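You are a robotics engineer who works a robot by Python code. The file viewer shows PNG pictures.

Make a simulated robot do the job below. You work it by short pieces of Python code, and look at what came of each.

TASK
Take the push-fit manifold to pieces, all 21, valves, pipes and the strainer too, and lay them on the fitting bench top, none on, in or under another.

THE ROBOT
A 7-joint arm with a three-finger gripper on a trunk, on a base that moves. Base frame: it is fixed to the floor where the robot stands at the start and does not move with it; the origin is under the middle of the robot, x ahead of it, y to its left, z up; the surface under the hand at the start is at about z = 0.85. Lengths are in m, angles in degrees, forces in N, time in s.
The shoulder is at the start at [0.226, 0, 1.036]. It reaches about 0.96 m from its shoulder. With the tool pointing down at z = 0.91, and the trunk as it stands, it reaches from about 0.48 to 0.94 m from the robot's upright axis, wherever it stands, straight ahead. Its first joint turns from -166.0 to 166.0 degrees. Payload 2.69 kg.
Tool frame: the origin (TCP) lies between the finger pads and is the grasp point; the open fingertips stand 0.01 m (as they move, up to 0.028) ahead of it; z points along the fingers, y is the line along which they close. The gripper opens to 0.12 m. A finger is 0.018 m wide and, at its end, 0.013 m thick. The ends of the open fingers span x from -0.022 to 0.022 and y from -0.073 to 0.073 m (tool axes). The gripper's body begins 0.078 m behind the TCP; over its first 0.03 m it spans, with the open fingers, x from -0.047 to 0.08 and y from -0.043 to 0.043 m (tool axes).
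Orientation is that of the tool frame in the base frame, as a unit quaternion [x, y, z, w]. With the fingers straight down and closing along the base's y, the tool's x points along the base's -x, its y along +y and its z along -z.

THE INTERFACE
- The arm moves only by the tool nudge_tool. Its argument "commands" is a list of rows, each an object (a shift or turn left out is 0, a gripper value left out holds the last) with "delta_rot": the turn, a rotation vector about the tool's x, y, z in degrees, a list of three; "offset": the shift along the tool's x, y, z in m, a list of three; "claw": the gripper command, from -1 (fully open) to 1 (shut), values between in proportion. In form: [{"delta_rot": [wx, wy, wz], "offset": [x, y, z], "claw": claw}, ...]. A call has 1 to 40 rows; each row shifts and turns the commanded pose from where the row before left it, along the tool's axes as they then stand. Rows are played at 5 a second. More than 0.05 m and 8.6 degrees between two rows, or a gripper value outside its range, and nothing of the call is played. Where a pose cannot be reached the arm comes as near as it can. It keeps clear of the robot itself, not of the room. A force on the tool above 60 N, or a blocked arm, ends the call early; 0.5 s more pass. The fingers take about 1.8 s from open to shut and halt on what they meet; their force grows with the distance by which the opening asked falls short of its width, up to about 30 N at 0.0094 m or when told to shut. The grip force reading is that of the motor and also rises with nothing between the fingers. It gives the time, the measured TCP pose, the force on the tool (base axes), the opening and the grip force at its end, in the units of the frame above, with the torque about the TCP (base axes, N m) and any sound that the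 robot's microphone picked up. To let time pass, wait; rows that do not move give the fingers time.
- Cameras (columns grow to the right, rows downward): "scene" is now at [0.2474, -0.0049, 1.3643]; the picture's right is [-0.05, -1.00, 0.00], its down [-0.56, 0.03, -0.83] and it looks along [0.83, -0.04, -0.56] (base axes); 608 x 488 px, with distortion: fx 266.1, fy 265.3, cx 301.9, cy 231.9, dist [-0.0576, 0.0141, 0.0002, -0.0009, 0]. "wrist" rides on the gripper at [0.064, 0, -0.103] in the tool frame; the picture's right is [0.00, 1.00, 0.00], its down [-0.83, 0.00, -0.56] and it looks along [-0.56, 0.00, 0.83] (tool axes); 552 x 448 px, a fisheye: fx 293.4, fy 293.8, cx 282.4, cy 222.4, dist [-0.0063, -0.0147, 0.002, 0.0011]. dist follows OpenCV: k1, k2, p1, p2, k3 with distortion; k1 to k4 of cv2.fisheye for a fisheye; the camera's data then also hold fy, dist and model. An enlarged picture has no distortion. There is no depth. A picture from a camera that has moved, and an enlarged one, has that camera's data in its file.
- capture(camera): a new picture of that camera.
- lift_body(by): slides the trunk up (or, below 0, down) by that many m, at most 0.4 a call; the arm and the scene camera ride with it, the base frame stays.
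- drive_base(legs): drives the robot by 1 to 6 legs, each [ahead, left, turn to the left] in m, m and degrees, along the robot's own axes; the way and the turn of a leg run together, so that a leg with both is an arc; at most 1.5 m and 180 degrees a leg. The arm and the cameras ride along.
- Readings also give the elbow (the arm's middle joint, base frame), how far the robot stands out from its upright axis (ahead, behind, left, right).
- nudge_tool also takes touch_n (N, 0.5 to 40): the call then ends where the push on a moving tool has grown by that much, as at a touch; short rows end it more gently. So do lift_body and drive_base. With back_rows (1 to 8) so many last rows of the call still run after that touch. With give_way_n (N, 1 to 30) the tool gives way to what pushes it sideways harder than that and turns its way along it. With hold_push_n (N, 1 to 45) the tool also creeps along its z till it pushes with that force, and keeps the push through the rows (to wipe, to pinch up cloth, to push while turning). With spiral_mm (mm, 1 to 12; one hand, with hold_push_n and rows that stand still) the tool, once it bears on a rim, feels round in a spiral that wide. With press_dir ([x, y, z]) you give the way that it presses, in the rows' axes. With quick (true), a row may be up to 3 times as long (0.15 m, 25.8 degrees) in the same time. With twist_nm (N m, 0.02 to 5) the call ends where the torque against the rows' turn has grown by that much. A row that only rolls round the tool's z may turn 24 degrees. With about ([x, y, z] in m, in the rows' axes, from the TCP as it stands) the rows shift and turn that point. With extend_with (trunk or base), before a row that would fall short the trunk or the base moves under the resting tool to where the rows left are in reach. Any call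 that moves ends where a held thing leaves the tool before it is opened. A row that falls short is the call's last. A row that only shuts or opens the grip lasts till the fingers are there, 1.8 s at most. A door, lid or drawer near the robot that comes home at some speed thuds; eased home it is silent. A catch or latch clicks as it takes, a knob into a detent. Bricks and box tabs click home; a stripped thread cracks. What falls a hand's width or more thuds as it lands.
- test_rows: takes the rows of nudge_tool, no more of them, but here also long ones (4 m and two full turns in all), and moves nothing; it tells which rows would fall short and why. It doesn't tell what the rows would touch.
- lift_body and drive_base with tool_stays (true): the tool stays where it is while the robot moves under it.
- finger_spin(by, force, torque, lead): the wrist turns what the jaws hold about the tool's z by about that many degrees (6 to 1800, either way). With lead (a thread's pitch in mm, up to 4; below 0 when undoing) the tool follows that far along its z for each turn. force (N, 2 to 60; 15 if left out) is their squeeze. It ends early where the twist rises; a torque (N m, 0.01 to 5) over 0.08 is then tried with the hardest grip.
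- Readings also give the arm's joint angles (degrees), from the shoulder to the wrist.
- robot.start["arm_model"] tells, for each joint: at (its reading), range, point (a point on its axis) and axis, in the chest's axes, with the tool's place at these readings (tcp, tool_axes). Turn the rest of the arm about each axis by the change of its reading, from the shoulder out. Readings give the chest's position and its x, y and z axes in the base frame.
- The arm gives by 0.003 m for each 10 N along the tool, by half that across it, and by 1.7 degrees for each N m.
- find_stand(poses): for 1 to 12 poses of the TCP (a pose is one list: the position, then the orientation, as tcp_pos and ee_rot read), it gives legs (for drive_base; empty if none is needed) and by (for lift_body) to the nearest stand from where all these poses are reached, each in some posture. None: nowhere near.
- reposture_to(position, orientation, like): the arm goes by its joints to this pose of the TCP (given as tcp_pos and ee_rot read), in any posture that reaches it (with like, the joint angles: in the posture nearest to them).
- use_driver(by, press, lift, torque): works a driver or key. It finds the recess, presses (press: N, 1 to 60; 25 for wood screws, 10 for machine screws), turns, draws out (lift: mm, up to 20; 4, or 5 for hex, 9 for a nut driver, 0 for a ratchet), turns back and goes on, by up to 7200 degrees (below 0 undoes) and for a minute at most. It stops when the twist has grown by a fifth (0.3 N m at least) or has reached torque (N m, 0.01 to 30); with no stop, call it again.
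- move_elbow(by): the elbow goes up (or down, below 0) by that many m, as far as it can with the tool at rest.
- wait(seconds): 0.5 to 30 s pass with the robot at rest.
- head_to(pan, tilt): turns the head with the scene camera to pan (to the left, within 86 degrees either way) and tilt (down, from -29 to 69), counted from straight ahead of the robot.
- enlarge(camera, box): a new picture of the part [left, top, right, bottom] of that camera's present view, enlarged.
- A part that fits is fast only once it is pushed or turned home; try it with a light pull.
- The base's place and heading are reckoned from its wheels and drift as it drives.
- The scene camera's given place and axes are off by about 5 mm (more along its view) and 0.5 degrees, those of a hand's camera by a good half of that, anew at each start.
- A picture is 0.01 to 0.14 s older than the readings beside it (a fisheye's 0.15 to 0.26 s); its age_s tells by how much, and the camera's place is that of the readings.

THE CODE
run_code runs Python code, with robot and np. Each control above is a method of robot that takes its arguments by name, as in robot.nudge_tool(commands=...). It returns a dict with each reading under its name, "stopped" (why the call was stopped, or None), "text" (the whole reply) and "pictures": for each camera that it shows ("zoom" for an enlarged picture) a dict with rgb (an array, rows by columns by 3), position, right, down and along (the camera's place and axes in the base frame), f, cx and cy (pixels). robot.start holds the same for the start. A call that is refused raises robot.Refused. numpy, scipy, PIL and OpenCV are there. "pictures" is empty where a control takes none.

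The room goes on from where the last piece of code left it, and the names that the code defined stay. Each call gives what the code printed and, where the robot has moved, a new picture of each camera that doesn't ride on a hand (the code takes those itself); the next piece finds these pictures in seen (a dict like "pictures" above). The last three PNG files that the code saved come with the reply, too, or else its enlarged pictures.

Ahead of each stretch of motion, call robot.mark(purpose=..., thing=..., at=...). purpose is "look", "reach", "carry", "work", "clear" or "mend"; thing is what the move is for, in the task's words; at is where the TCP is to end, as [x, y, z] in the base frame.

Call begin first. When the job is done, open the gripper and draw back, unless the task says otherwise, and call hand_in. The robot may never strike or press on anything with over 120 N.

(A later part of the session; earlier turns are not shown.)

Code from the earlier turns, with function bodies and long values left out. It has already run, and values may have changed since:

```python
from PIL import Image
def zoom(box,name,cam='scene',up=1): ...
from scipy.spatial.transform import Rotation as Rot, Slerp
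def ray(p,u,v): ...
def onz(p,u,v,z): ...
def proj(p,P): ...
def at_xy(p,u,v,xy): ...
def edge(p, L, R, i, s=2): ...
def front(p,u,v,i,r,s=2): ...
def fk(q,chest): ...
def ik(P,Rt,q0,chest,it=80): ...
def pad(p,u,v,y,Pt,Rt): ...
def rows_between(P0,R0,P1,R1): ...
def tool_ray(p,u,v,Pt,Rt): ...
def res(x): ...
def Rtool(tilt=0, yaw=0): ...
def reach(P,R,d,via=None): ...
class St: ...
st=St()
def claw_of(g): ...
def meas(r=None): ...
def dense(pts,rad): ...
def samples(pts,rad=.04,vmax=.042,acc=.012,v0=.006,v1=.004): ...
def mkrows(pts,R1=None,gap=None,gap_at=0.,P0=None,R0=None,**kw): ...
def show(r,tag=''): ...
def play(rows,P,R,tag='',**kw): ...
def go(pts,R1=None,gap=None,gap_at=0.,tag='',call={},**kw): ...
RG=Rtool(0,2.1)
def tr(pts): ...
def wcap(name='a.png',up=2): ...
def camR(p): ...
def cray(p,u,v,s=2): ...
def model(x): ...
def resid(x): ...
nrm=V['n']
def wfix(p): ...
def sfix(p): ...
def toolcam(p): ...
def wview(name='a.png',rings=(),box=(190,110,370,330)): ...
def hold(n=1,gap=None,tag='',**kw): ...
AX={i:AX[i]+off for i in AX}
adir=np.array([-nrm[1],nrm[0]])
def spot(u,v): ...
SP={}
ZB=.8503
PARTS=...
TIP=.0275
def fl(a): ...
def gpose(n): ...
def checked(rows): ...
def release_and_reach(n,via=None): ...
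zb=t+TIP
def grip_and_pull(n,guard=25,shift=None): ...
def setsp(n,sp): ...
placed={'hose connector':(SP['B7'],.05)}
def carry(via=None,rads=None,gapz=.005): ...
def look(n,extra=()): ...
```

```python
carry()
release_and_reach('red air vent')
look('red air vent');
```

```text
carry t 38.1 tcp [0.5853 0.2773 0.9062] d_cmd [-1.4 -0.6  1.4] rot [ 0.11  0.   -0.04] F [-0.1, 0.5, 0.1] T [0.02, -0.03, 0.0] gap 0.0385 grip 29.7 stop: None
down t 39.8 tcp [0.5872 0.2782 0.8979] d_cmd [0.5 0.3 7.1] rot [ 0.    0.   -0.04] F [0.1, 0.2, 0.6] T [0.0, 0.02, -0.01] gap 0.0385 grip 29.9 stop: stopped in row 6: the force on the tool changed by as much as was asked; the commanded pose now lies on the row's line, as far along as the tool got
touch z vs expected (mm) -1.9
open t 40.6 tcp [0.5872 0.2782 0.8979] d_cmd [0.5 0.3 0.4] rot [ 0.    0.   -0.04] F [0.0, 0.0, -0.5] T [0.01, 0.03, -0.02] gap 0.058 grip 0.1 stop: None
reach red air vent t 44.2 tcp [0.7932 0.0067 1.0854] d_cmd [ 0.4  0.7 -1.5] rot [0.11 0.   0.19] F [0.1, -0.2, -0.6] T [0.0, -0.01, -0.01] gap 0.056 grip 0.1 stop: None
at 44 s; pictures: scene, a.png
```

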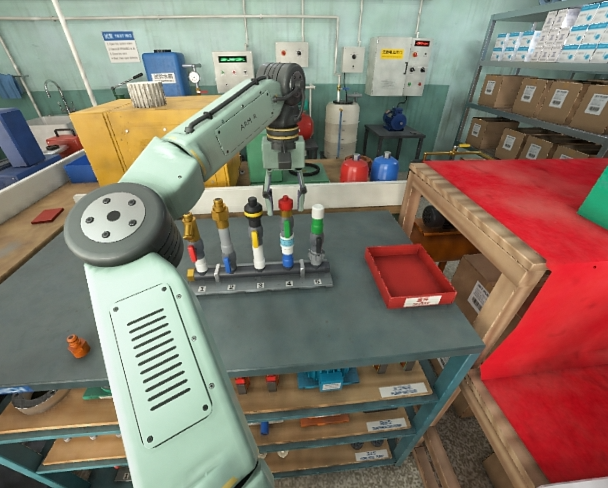

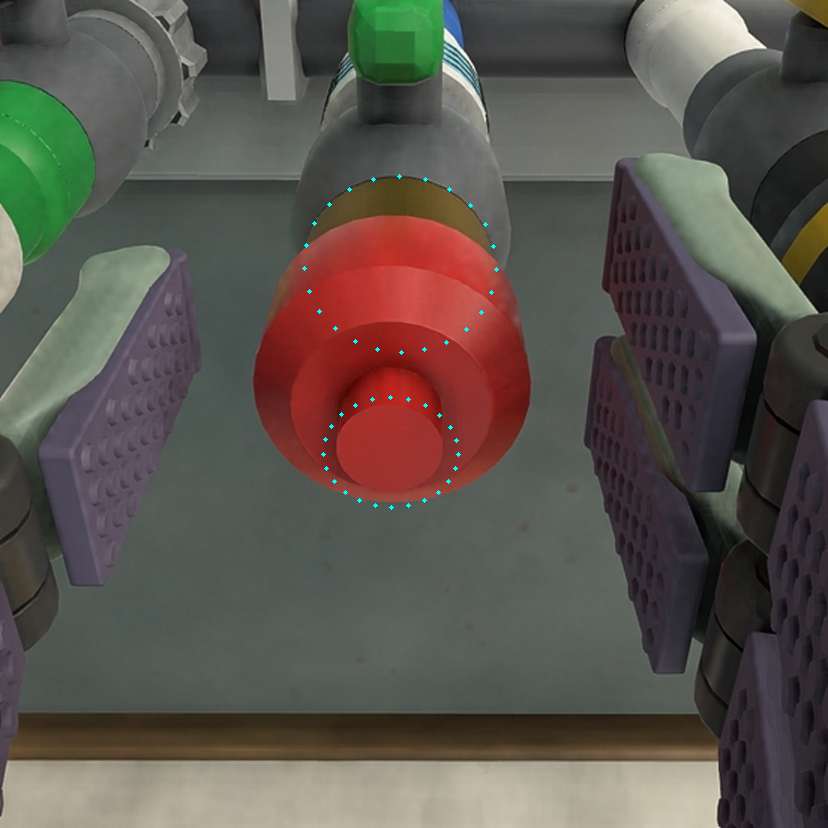

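```python
def after(n):
    look(n)
    p=robot.enlarge(camera='scene',box=[165,160,350,308])['pictures']['zoom']
    a=Image.open('a.png').resize((620,620)); b=Image.fromarray(p['rgb']).resize((776,620),Image.LANCZOS)
    im=Image.new('RGB',(1396,620)); im.paste(a,(0,0)); im.paste(b,(620,0)); im.save('a.png')
r=grip_and_pull('red air vent'); after('red air vent')
```

```text
grip t 45.4 tcp [0.7932 0.0065 1.0854] d_cmd [ 0.4  0.5 -1.5] rot [0.11 0.   0.19] F [-0.1, -0.2, -0.3] T [-0.02, -0.01, 0.0] gap 0.0325 grip 29.3 stop: None
pull t 47.4 tcp [0.7923 0.0057 1.1156] d_cmd [-0.5 -0.3  1.7] rot [0.11 0.   0.19] F [-0.8, 0.0, -1.5] T [-0.01, -0.02, 0.01] gap 0.0325 grip 30.0 stop: None heard: pop
at 47 s; pictures: scene, a.png
```

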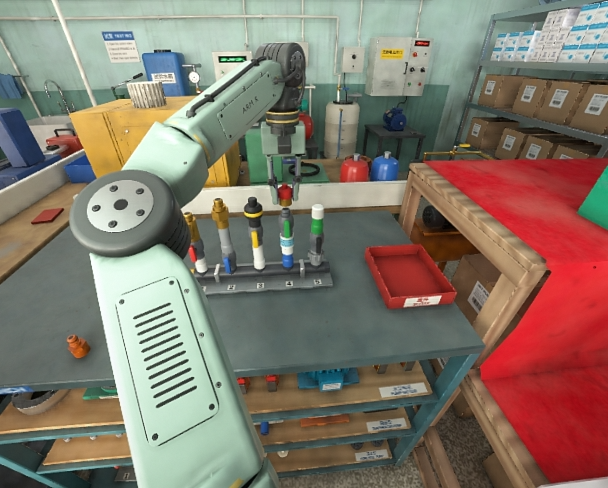

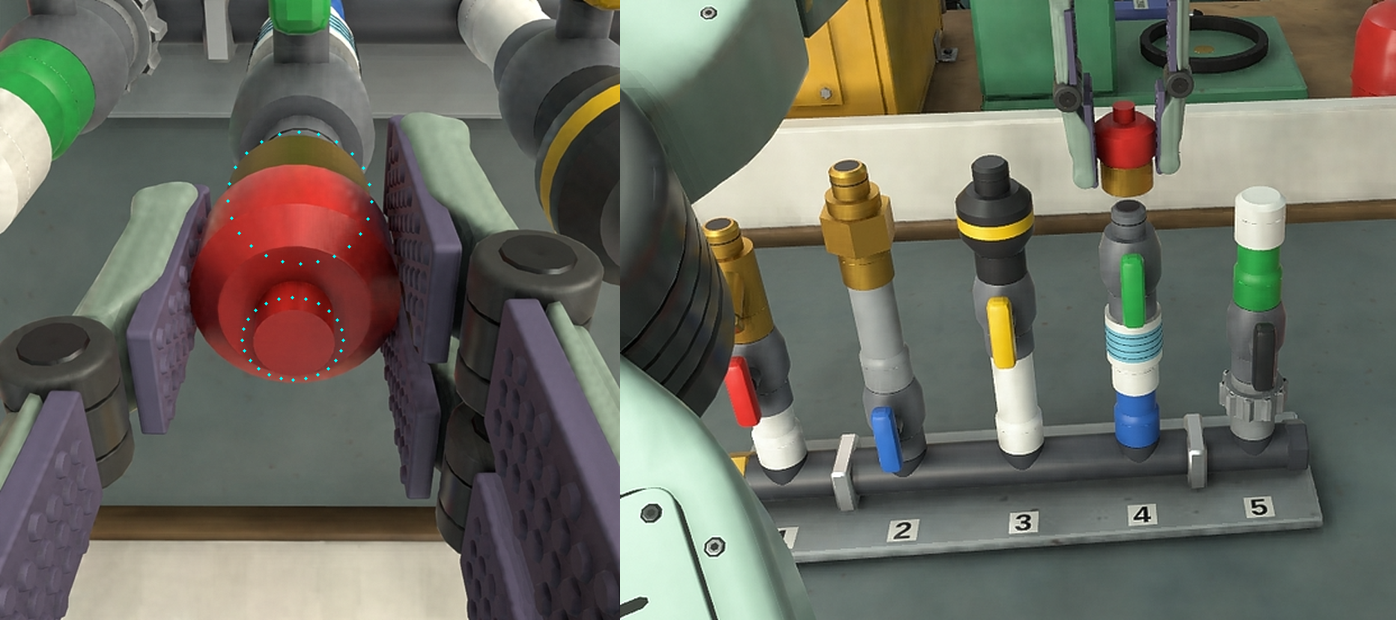

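```python
def cycle(n,**kw):
    carry(**kw); release_and_reach(n); grip_and_pull(n); after(n)
cycle('regulator')
```

```text
carry t 50.4 tcp [0.5933 0.1112 0.8972] d_cmd [-0.1 -0.8  0.4] rot [0.11 0.   0.19] F [0.6, 0.7, -1.7] T [0.02, 0.02, 0.03] gap 0.0325 grip 30.3 stop: None
down t 52.3 tcp [0.5935 0.1107 0.8883] d_cmd [ 0.1 -1.3  5.5] rot [0.11 0.   0.19] F [-0.2, -0.4, 0.5] T [0.04, 0.0, 0.01] gap 0.0325 grip 30.0 stop: stopped in row 7: the force on the tool changed by as much as was asked; the commanded pose now lies on the row's line, as far along as the tool got
touch z vs expected (mm) -3.5
open t 53.0 tcp [0.5935 0.1108 0.8883] d_cmd [ 0.1 -1.2  0.4] rot [0.11 0.   0.19] F [1.0, 0.8, 0.4] T [0.0, 0.0, -0.02] gap 0.0526 grip 0.1 stop: None
reach regulator t 56.2 tcp [0.7894 0.0805 1.0712] d_cmd [-0.4 -0.4  1. ] rot [ 0.   -0.23  0.19] F [1.1, -0.3, 0.1] T [-0.02, -0.03, -0.02] gap 0.0645 grip 0.1 stop: None
grip t 57.3 tcp [0.7885 0.0809 1.0708] d_cmd [-1.3  0.   0.6] rot [ 0.   -0.23  0.19] F [-0.1, -0.8, 0.1] T [-0.01, 0.01, -0.03] gap 0.0407 grip 29.8 stop: None
pull t 59.3 tcp [0.7907 0.081  1.0979] d_cmd [0.9 0.1 0.7] rot [ 0.   -0.23  0.19] F [0.1, 0.2, -0.2] T [0.0, -0.05, -0.01] gap 0.0407 grip 29.8 stop: None heard: pop
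at 59 s; pictures: scene, a.png
```

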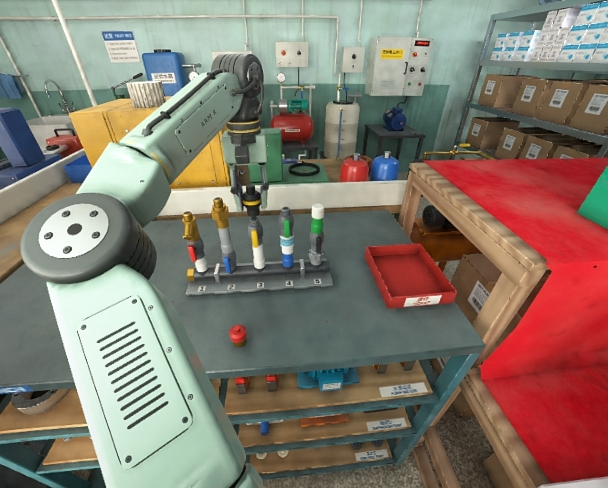

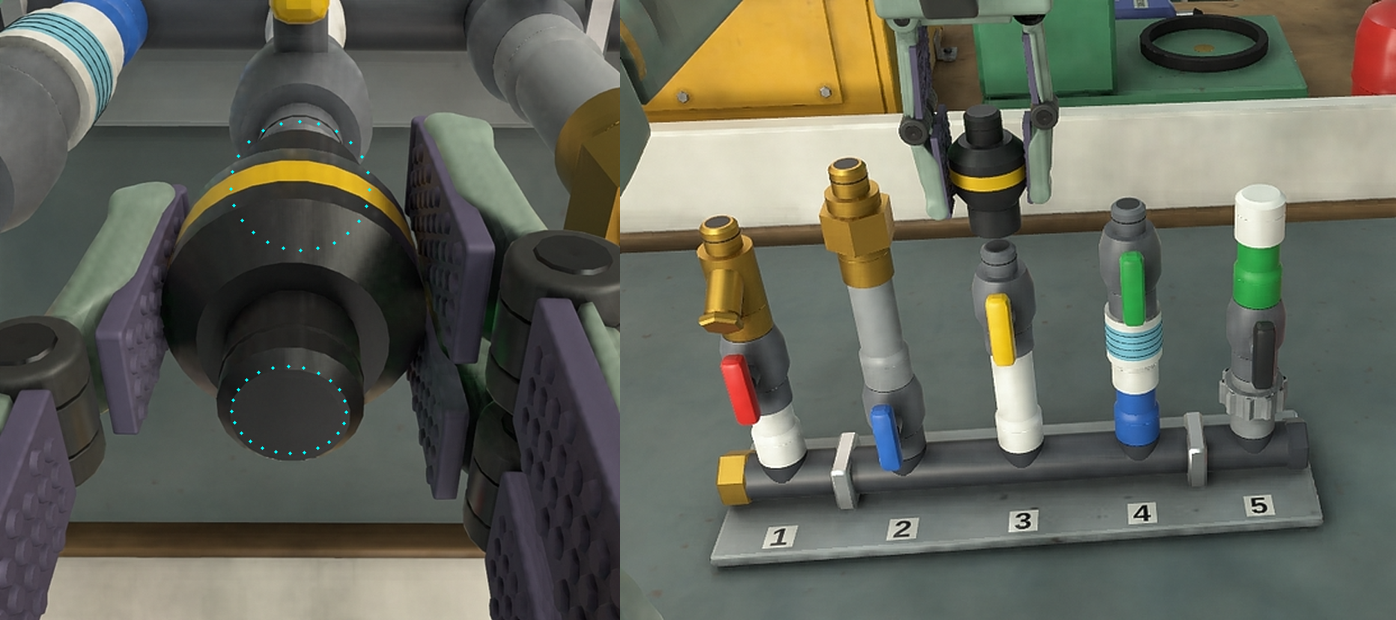

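```python
ZB=.849
def carry(via=None,rads=None,gapz=.005):
    H=st.held; s_=SP[H['sp']]; zb=H['zb']; i=H['i']
    zt=ZB+zb
    if via is None:
        via=[[*(AX[i]-nrm*.09),max(st.P[2],.955+zb)],[*s_,.955+zb]]; rads=[.05,.05]
    rows,P,R=mkrows(via+[[*s_,zt+gapz]],rad=rads); checked(rows)
    robot.mark(purpose='carry',thing=H['name'],at=fl([*s_,zt]))
    r=play(rows,P,R,'carry')
    if r['stopped'] or abs(r['finger_gap']-H['w'])>.003: raise RuntimeError('carry off')
    r=play([dict(offset=[0,0,.002])]*9,st.P-[0,0,.018],st.R,'down',touch_n=2.5)
    st.P[:2]=s_
    print('touch z vs expected (mm)',round((r['tcp_pos'][2]-zt)*1000,1))
    if not r['stopped'] or abs(r['tcp_pos'][2]-zt)>.006: raise RuntimeError('touch off')
    st.P[2]-=.0004
    placed[H['name']]=(s_,H['h']); return r
def show(r,tag=''):
    P,R=meas(r); print(tag,'t',r['time_s'],'d',np.round((P-st.P)*1000,1),'F',r['contact_force'],'gap',r['finger_gap'],'grip',r['grip_force'],(r['stopped'] or '')[:70],r.get('heard',''))
cycle('check valve')
```

```text
carry t 62.2 d [-2.1  1.2  1.2] F [-0.2, 0.3, 0.1] gap 0.0407 grip 29.3  
down t 63.6 d [-0.1  1.  13.9] F [0.6, -0.5, 0.3] gap 0.0407 grip 29.8 stopped in row 5: the force on the tool changed by as much as was aske 
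touch z vs expected (mm) 0.9
open t 64.4 d [-0.1  1.   0.4] F [0.6, 0.7, 0.5] gap 0.0604 grip 0.0  
reach check valve t 67.7 d [-0.2 -0.8 -0.3] F [0.4, 0.2, 0.0] gap 0.0604 grip 0.0  
grip t 68.8 d [-0.3 -0.7 -0.5] F [0.0, 0.2, -0.3] gap 0.0344 grip 27.3  
pull t 70.9 d [ 0.8 -0.3 -0.1] F [-0.7, -0.2, -1.4] gap 0.0344 grip 27.5  pop
at 71 s; pictures: scene, a.png
```

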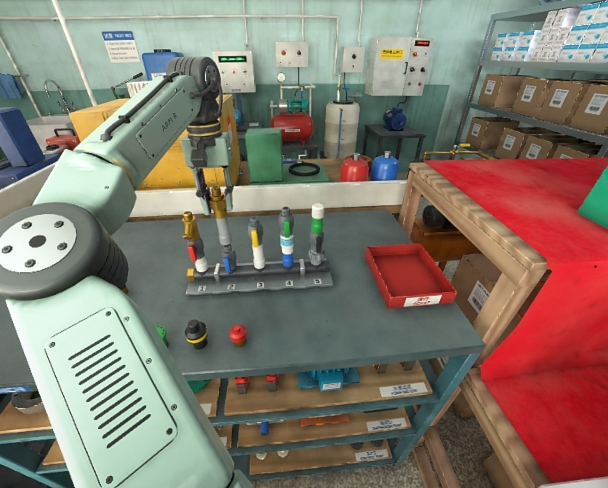

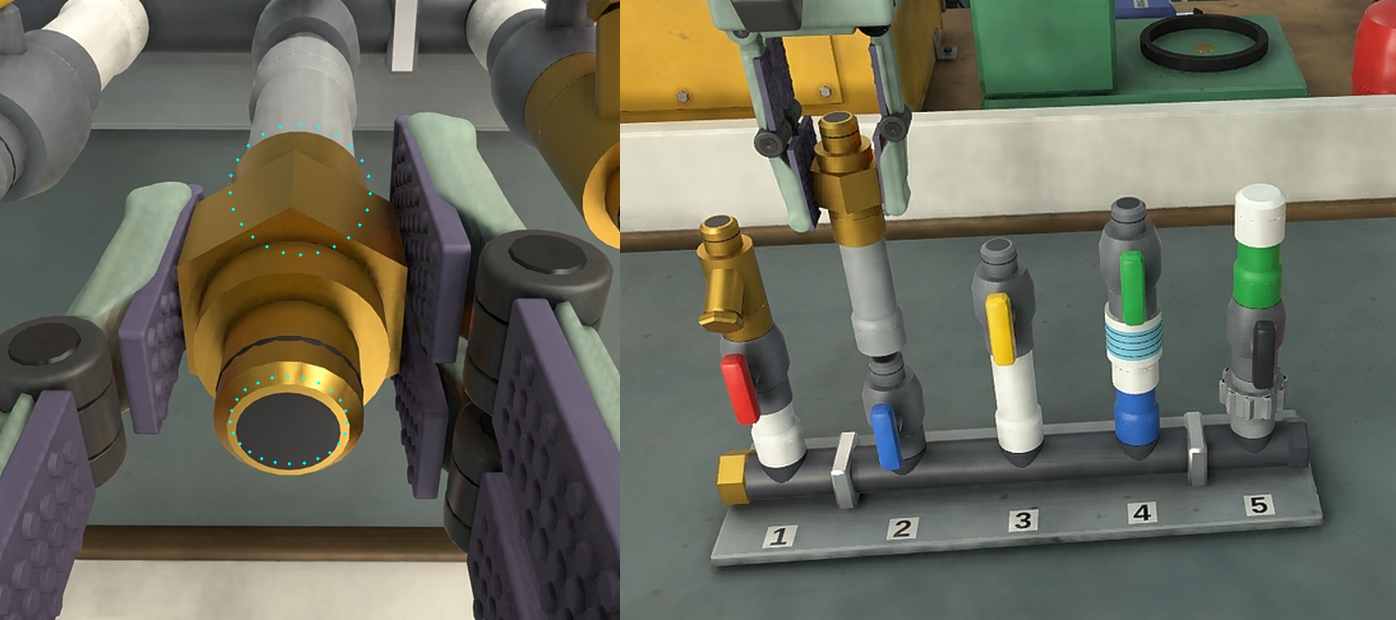

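```python
print(st.r['text'])
za=zoom([190,175,260,245],'a.png',up=1.6)
zb_=zoom([195,225,260,280],'b.png',up=1.6)
wc=wview('c.png',rings=[(.0455,.0145),(.0455+.0744,.0145),(.0455-.07,.0075)],box=(210,70,350,300))
```

```text
time_s: 70.9
tcp_pos: [0.7876, 0.1554, 1.0952]
ee_rot: [-0.019, 1.0, 0.0, 0.0]
contact_force: [-0.7, -0.2, -1.4]
torque: [0.01, -0.02, -0.02]
finger_gap: 0.0344
grip_force: 27.5
joint angles: [-49.9, 115.4, 78.9, 61.5, -108.4, -110.9, -19.8]
elbow: [0.4592, 0.2234, 1.1887]
joints allow a turn about the tool's z of: [190.0, -150.0]
trunk travel left (down, up): [-0.608, 0.006]
robot x, y, heading: [0.0, -0.0012, 0.0]
stands out: [0.835, 0.306, 0.306, 0.306]
chest position: [0.1265, -0.0003, 1.031]
chest axes: [[1.0, 0.0, -0.0002], [0.0, 1.0, 0.0], [0.0002, 0.0, 1.0]]
head pan, tilt: [-3.1, 34.1]
heard: pop
at 71 s; pictures: a.png, b.png, c.png
```

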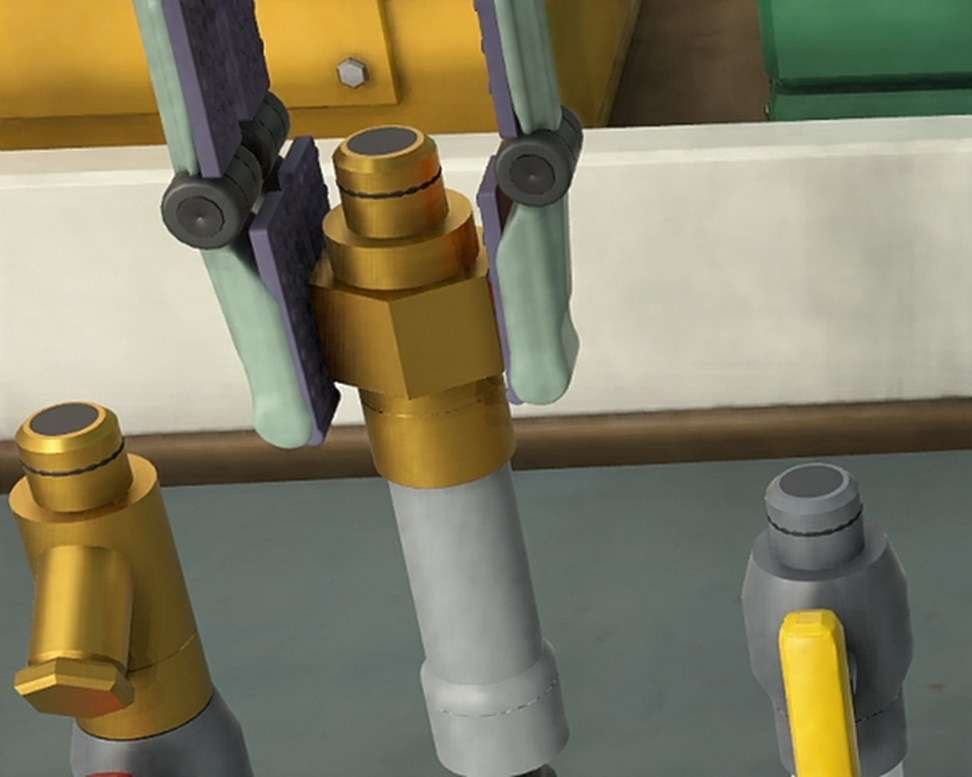

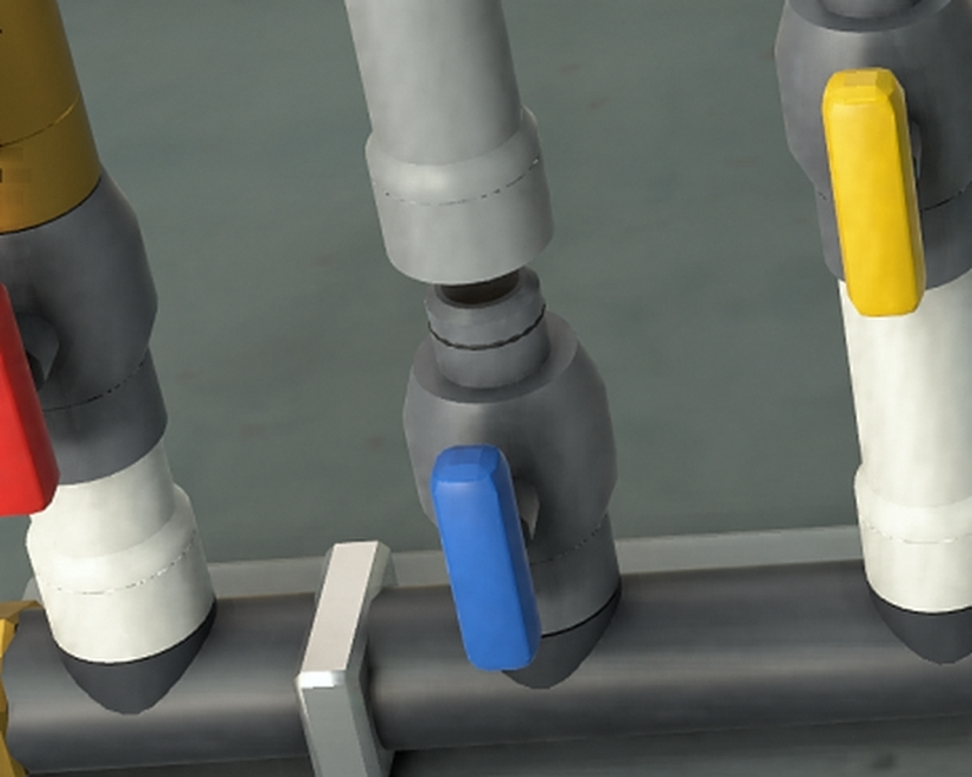

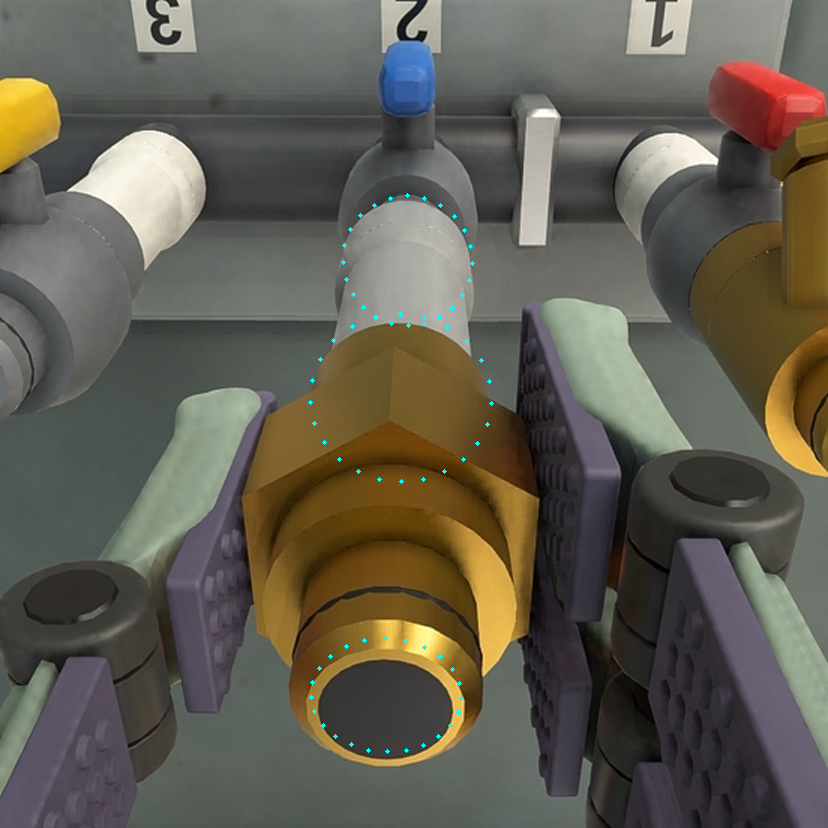

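```python
G=gpose('check valve')
robot.mark(purpose='mend',thing='check valve with the grey pipe',at=fl(G))
P0=st.P.copy()
rows=[dict(offset=[0,0,d]) for d in [.005,.004,.003,.003,.003,.003,.002,.002,.002,.001,.001,.001]]
r=play(rows,st.P-[0,0,.030],st.R,'seat',touch_n=20); print(r['text'])
if r['stopped']: st.P[:2]=P0[:2]
zb_=zoom([190,195,270,280],'b.png',up=1.6)
wc=wview('c.png',rings=[(.0455,.0145),(.0455+.0744,.0145),(.0455-.07,.0075)],box=(210,70,350,300))
```

```text
seat t 73.6 d [-1.5 -0.3  4.4] F [1.4, -0.4, 5.8] gap 0.0344 grip 27.5  snap
time_s: 73.6
tcp_pos: [0.7853, 0.1554, 1.0697]
ee_rot: [-0.019, 1.0, 0.001, 0.003]
contact_force: [1.4, -0.4, 5.8]
torque: [0.06, -0.09, 0.0]
finger_gap: 0.0344
grip_force: 27.5
joint angles: [-52.1, 113.6, 79.5, 66.6, -108.3, -107.9, -21.8]
elbow: [0.4546, 0.2383, 1.1835]
joints allow a turn about the tool's z of: [190.0, -150.0]
trunk travel left (down, up): [-0.608, 0.006]
robot x, y, heading: [0.0, -0.0012, 0.0]
stands out: [0.832, 0.306, 0.307, 0.306]
chest position: [0.1248, 0.0006, 1.0312]
chest axes: [[1.0, 0.0, 0.0005], [0.0, 1.0, 0.0001], [-0.0005, -0.0001, 1.0]]
head pan, tilt: [-3.1, 34.1]
heard: snap
at 74 s; pictures: scene, b.png, c.png
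```

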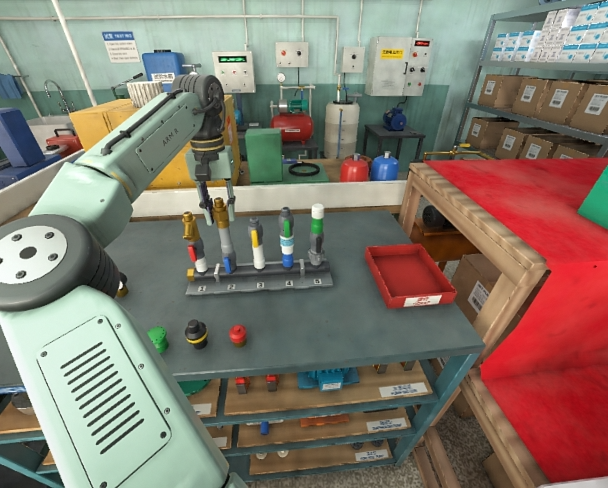

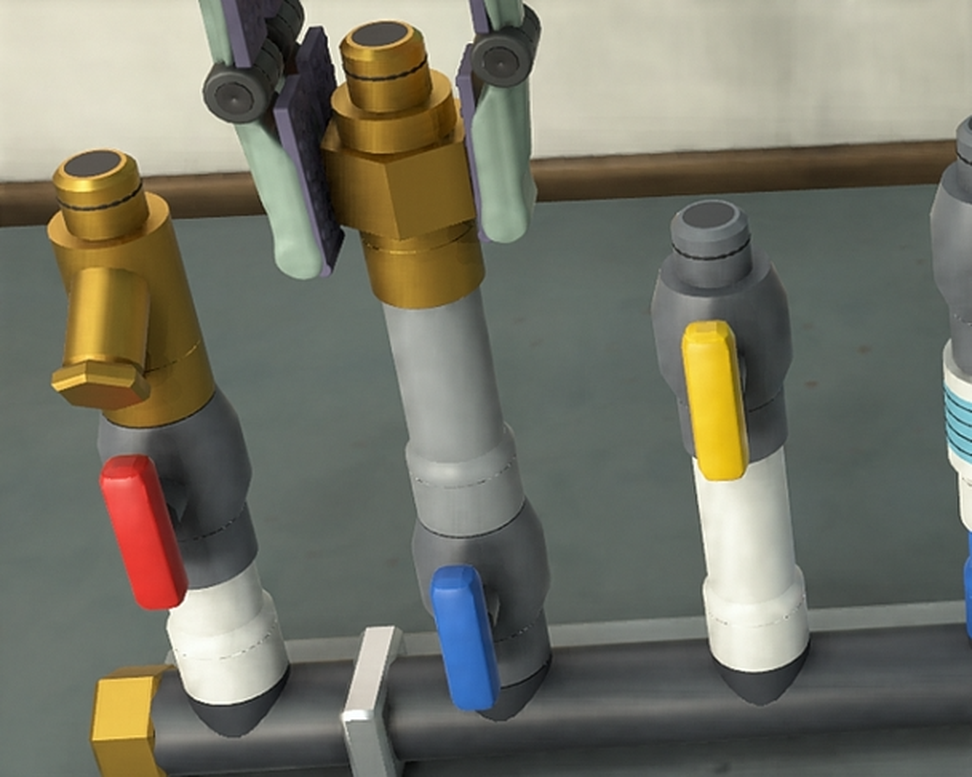

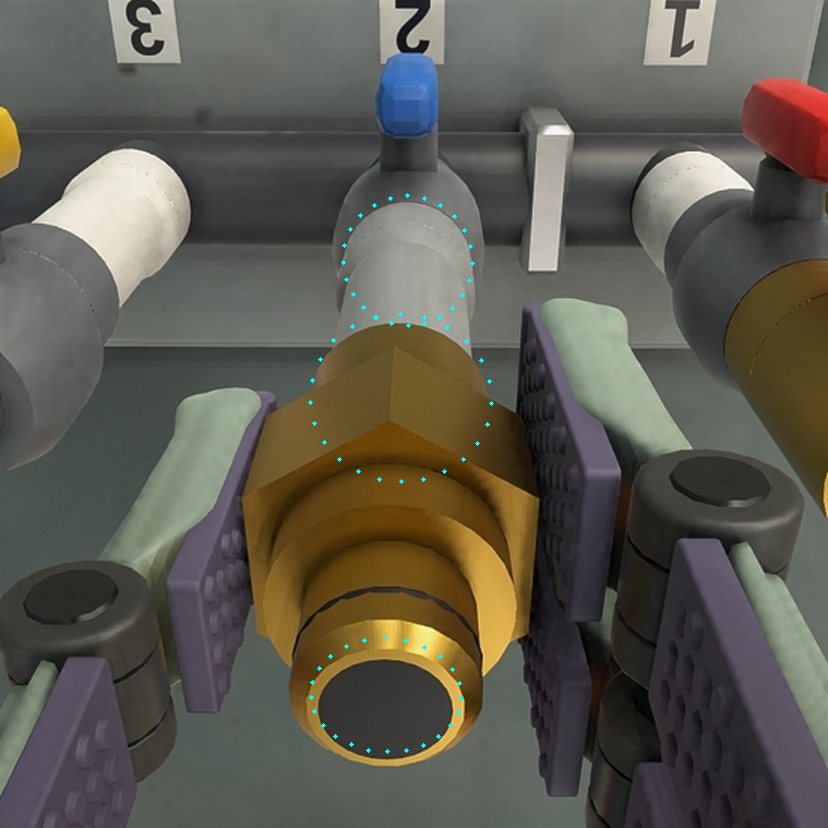

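```python
st.P=G-[0,0,.003]
LOG=[]
def step(dP=(0,0,0),drot=(0,0,0),n=1,still=3,tag='',**kw):
    rows=[];P,R=st.P.copy(),st.R.copy()
    for k in range(n):
        Pn=P+np.array(dP)/n; Rn=Rot.from_rotvec(np.radians(drot)/n).as_matrix()@R; rows.append(rows_between(P,R,Pn,Rn)); P,R=Pn,Rn
    rows+=[dict(offset=[0,0,0])]*still
    r=robot.nudge_tool(commands=rows,**kw); st.r=r; st.P,st.R=P,R
    F=np.array(r['contact_force']);T=np.array(r['torque'])
    M=[T+np.cross([0,0,d],F) for d in (.04,.113,.169)]
    print(tag,'cmd',np.round((st.P-G)*1000,1),np.round(np.degrees(Rot.from_matrix(st.R@RG.T).as_rotvec()),1),'F',F,'T',T,'Mx',np.round([m[0] for m in M],2),'My',np.round([m[1] for m in M],2),'gap',r['finger_gap'],r['stopped'],r.get('heard',''))
    LOG.append((st.P-G,F,T)); return r
robot.mark(purpose='mend',thing='check valve',at=fl(G+[0,0,.027]))
r=step((0,.0005,.003),(1.2,0,0),n=2); print(r['text'])
```

```text
cmd [0.  0.5 0. ] [1.2 0.  0. ] F [-0.2 -1.3  0.1] T [-0.16 -0.04  0.  ] Mx [-0.11 -0.01  0.06] My [-0.05 -0.06 -0.07] gap 0.0344 None 
time_s: 74.7
tcp_pos: [0.7859, 0.1565, 1.069]
ee_rot: [-0.018, 1.0, 0.006, 0.001]
contact_force: [-0.2, -1.3, 0.1]
mean force: [0.17, -1.0, 0.04]
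torque: [-0.16, -0.04, 0.0]
finger_gap: 0.0344
grip_force: 27.4
joint angles: [-51.9, 113.7, 79.8, 66.4, -107.8, -108.3, -21.5]
elbow: [0.4559, 0.2346, 1.1821]
joints allow a turn about the tool's z of: [190.0, -150.0]
trunk travel left (down, up): [-0.608, 0.006]
robot x, y, heading: [0.0, -0.0012, 0.0]
stands out: [0.833, 0.306, 0.306, 0.306]
chest position: [0.1252, 0.0006, 1.031]
chest axes: [[1.0, 0.0, 0.0], [0.0, 1.0, 0.0001], [0.0, -0.0001, 1.0]]
head pan, tilt: [-3.1, 34.1]
at 75 s; pictures: scene
```

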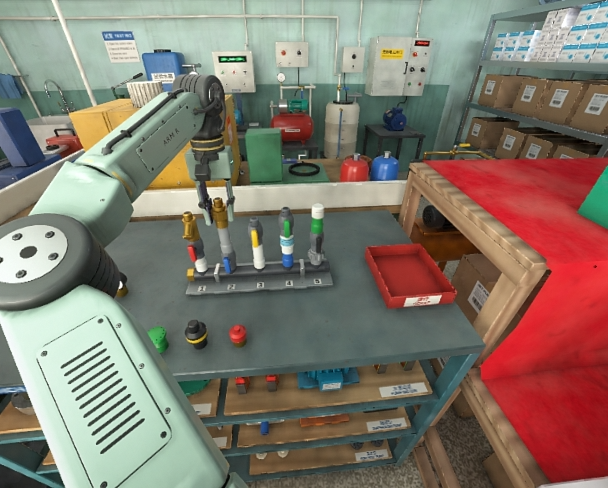

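```python
def mF(r): return np.array(r.get('mean force',r['contact_force']))
r=step((0,.0011,.0008),(2.4,0,0),n=3); print(mF(r))
if not r.get('heard'):
    for k in range(3):
        r=step((0,0,.0012),n=1); print(mF(r))
        if r.get('heard') or r['stopped']: break
zb_=zoom([190,195,270,280],'b.png',up=1.6)
```

```text
cmd [0.  1.6 0.8] [ 3.6  0.  -0. ] F [ 0.9 -2.6 -1.2] T [-0.32  0.02  0.  ] Mx [-0.22 -0.03  0.12] My [0.06 0.12 0.17] gap 0.0344 None 
[-0.38 -3.08 -1.73]
 cmd [0.  1.6 2. ] [ 3.6  0.  -0. ] F [-0.4 -2.4 -3.6] T [-0.26  0.05 -0.01] Mx [-0.16  0.01  0.15] My [ 0.03  0.   -0.02] gap 0.0344 None 
[ 0.24 -3.09 -3.71]
 cmd [0.  1.6 3.2] [ 3.6  0.  -0. ] F [ 0.1 -1.4 -7.8] T [-0.22 -0.01  0.  ] Mx [-0.16 -0.06  0.02] My [-0.01  0.    0.01] gap 0.0344 None 
[ 0.62 -1.56 -7.  ]
 cmd [0.  1.6 4.4] [ 3.6  0.  -0. ] F [  0.1  -1.6 -12.8] T [-0.16  0.05 -0.02] Mx [-0.1   0.02  0.11] My [0.05 0.06 0.07] gap 0.0344 None 
[  0.02  -1.84 -12.28]
at 79 s; pictures: scene, b.png
```

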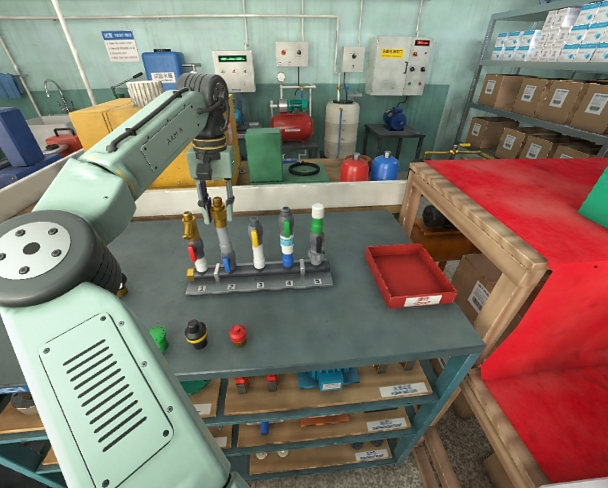

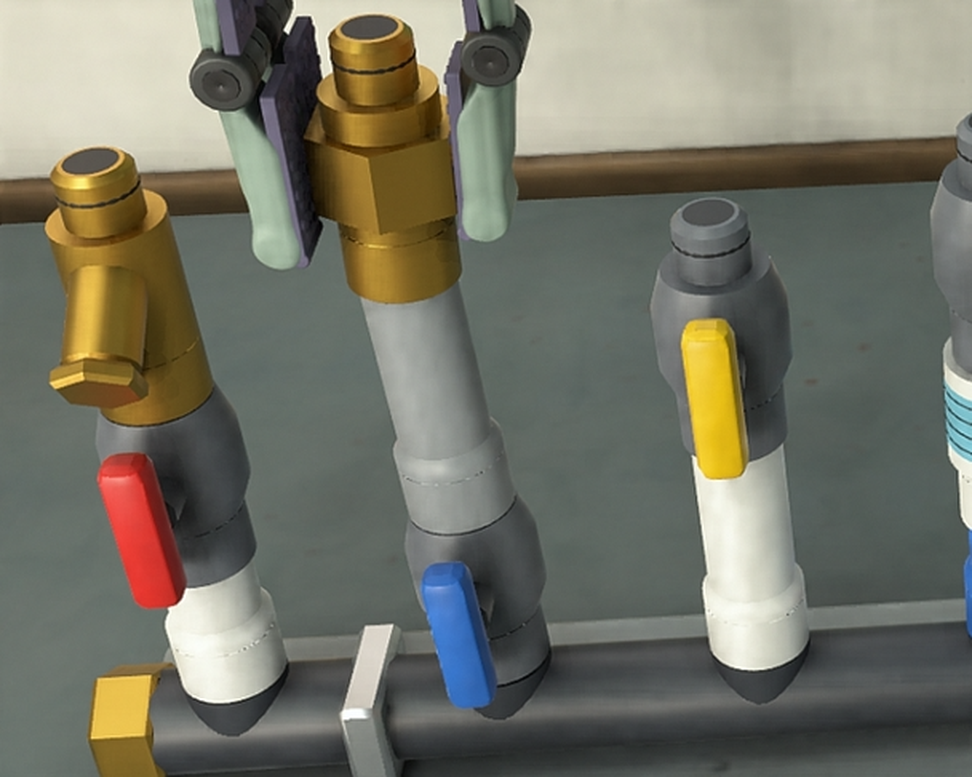

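```python
za=zoom([205,200,245,232],'a.png',up=1.3)
zb_=zoom([208,238,252,280],'b.png',up=1.3)
wc=wview('c.png',rings=[(.0455,.0145),(.0455-.07,.0075)],box=(210,70,350,300))
```

```text
at 79 s; pictures: a.png, b.png, c.png
```

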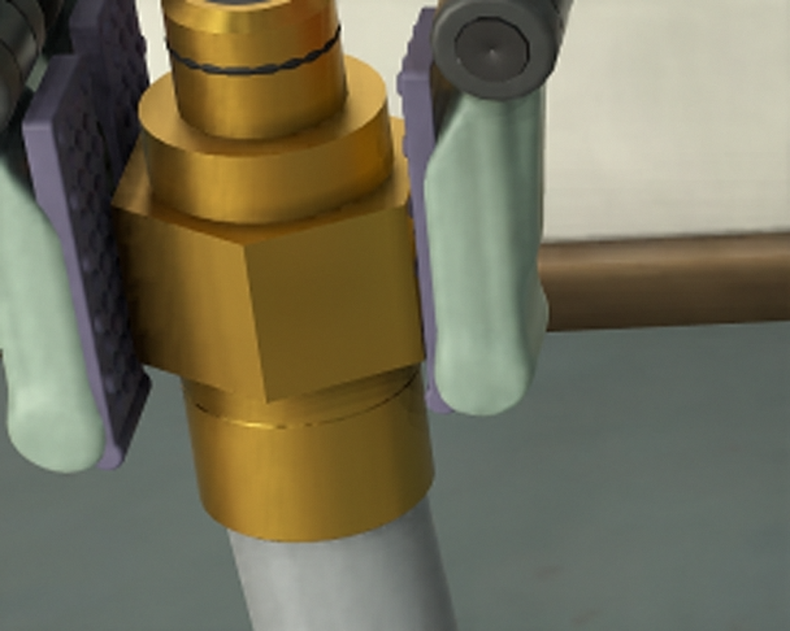

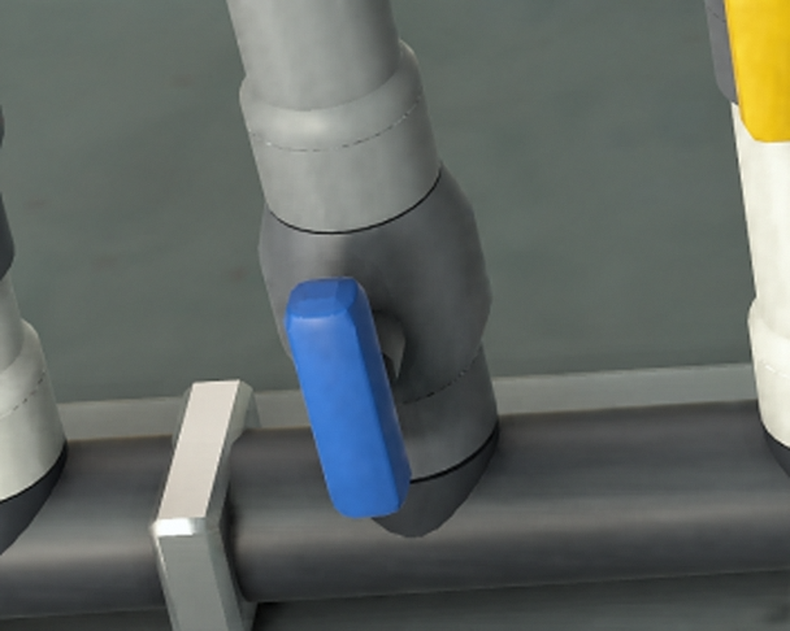

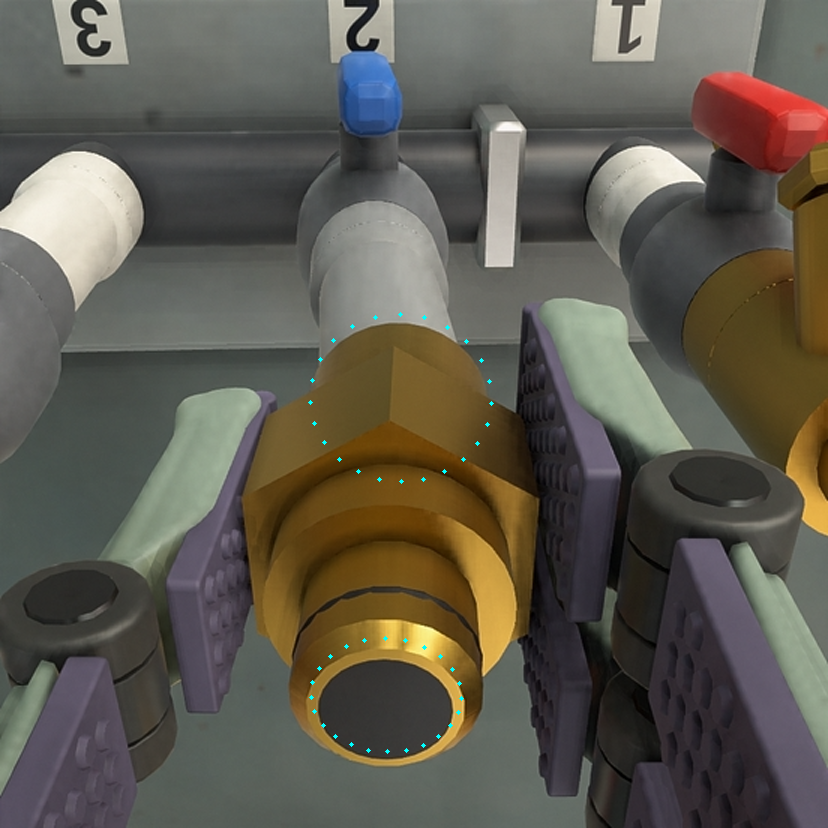

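```python
r=step((0,-.0076,-.0006),(4.9,0,0),n=5); print(mF(r))
zb_=zoom([190,195,270,280],'b.png',up=1.6)
```

```text
cmd [ 0.  -6.   3.8] [ 8.5 -0.  -0. ] F [  0.5  -1.4 -10.3] T [-0.26  0.04 -0.02] Mx [-0.2  -0.1  -0.02] My [0.06 0.1  0.12] gap 0.0344 None 
[  0.25  -1.39 -10.47]
at 80 s; pictures: scene, b.png
```

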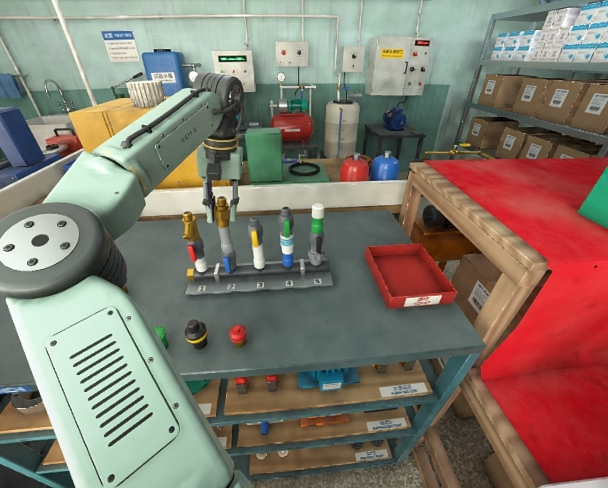

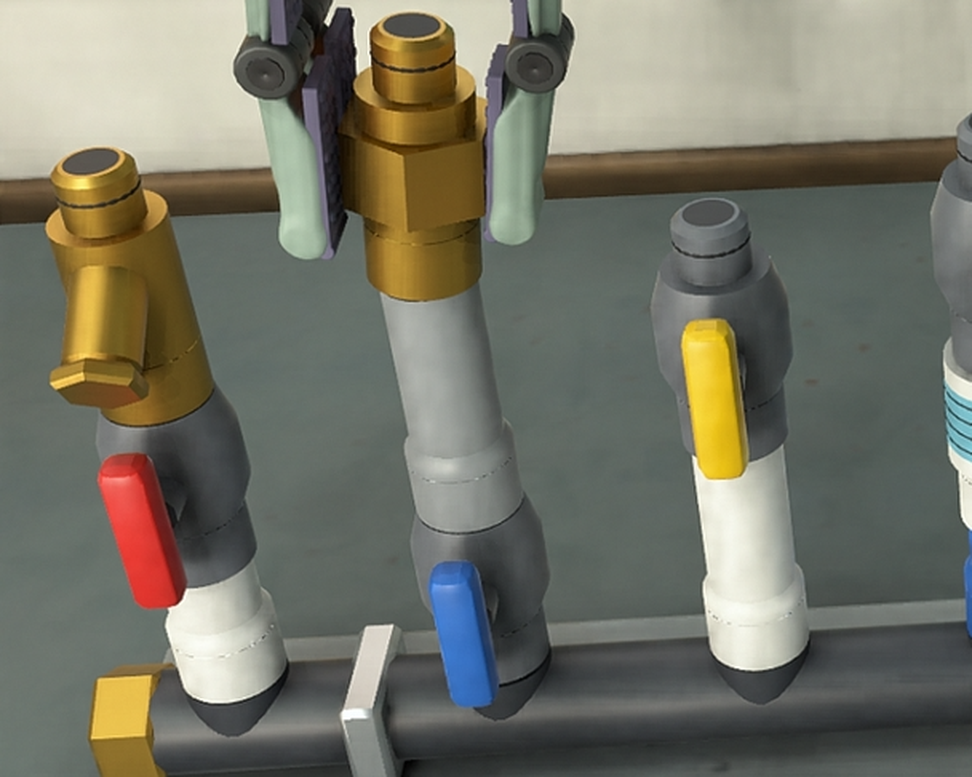

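```python
for k,dz in enumerate((.0004,.0003,.0002)):
    r=step((0,-.0023,dz),(2.9,0,0),n=3); print(mF(r))
    if r.get('heard') or r['stopped'] or abs(r['torque'][0])>.5 or mF(r)[2]>-4: break
zb_=zoom([190,195,270,280],'b.png',up=1.6)
```

```text
cmd [ 0.  -8.3  4.2] [11.4 -0.  -0. ] F [-0.3 -2.3 -7.5] T [-0.45  0.07  0.01] Mx [-0.36 -0.19 -0.06] My [0.06 0.04 0.02] gap 0.0344 None 
[ 0.07 -2.62 -7.83]
 cmd [  0.  -10.6   4.5] [14.3 -0.  -0. ] F [-0.1 -3.5 -8. ] T [-0.57  0.05  0.04] Mx [-0.43 -0.17  0.02] My [0.05 0.04 0.03] gap 0.0344 None 
[-0.11 -3.42 -8.08]
at 83 s; pictures: scene, b.png
```

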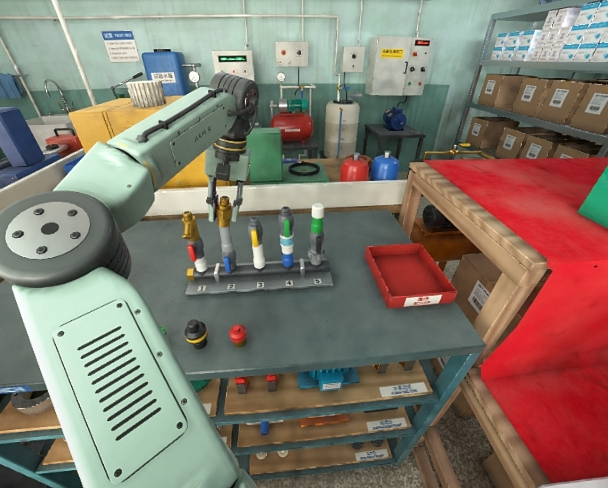

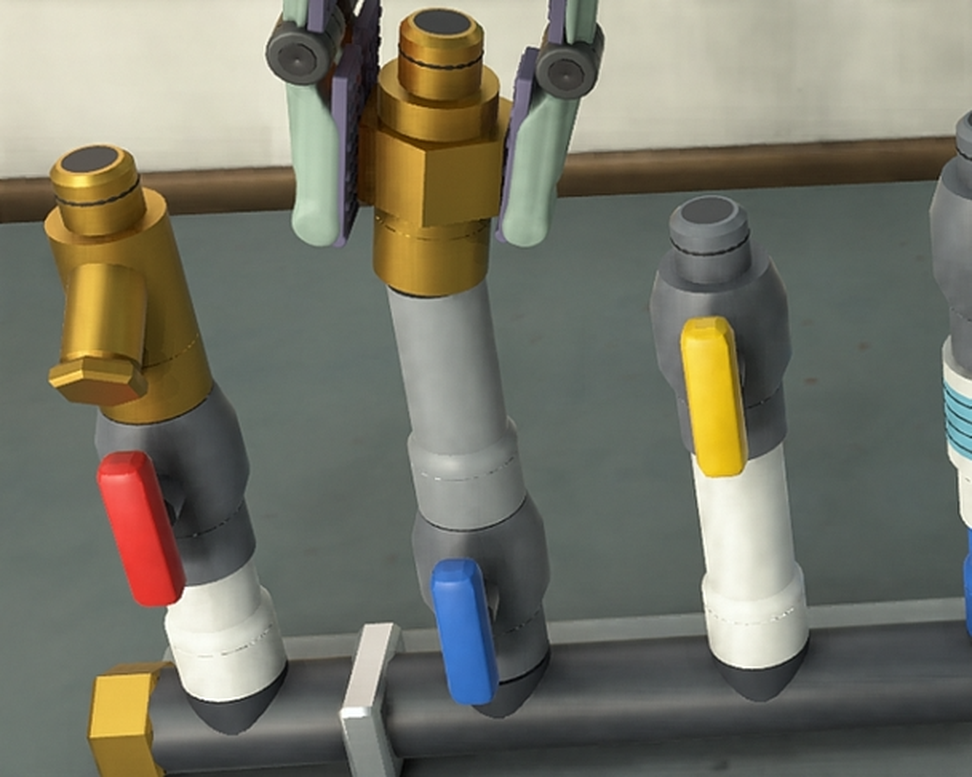

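```python
r=step((0,.0049,-.0004),(-6.3,0,0),n=3); print(mF(r))
r=step((0,.0057,-.0005),(-8.0,0,0),n=4); print(mF(r))
zb_=zoom([190,195,270,280],'b.png',up=1.6)
wc=wview('c.png',rings=[(.0455,.0145),(.0455-.07,.0075)],box=(210,70,350,300))
```

```text
cmd [ 0.  -5.7  4.1] [ 8. -0. -0.] F [-1.  -1.5 -4.7] T [-0.07  0.02  0.  ] Mx [-0.01  0.1   0.18] My [-0.02 -0.09 -0.15] gap 0.0344 None 
[-0.01  0.08 -4.74]
 cmd [0.  0.  3.6] [ 0. -0. -0.] F [-0.5 -0.3  0.1] T [ 0.05 -0.01  0.02] Mx [0.06 0.08 0.1 ] My [-0.03 -0.07 -0.09] gap 0.0344 None 
[-0.03  0.16 -0.26]
at 86 s; pictures: scene, b.png, c.png
```

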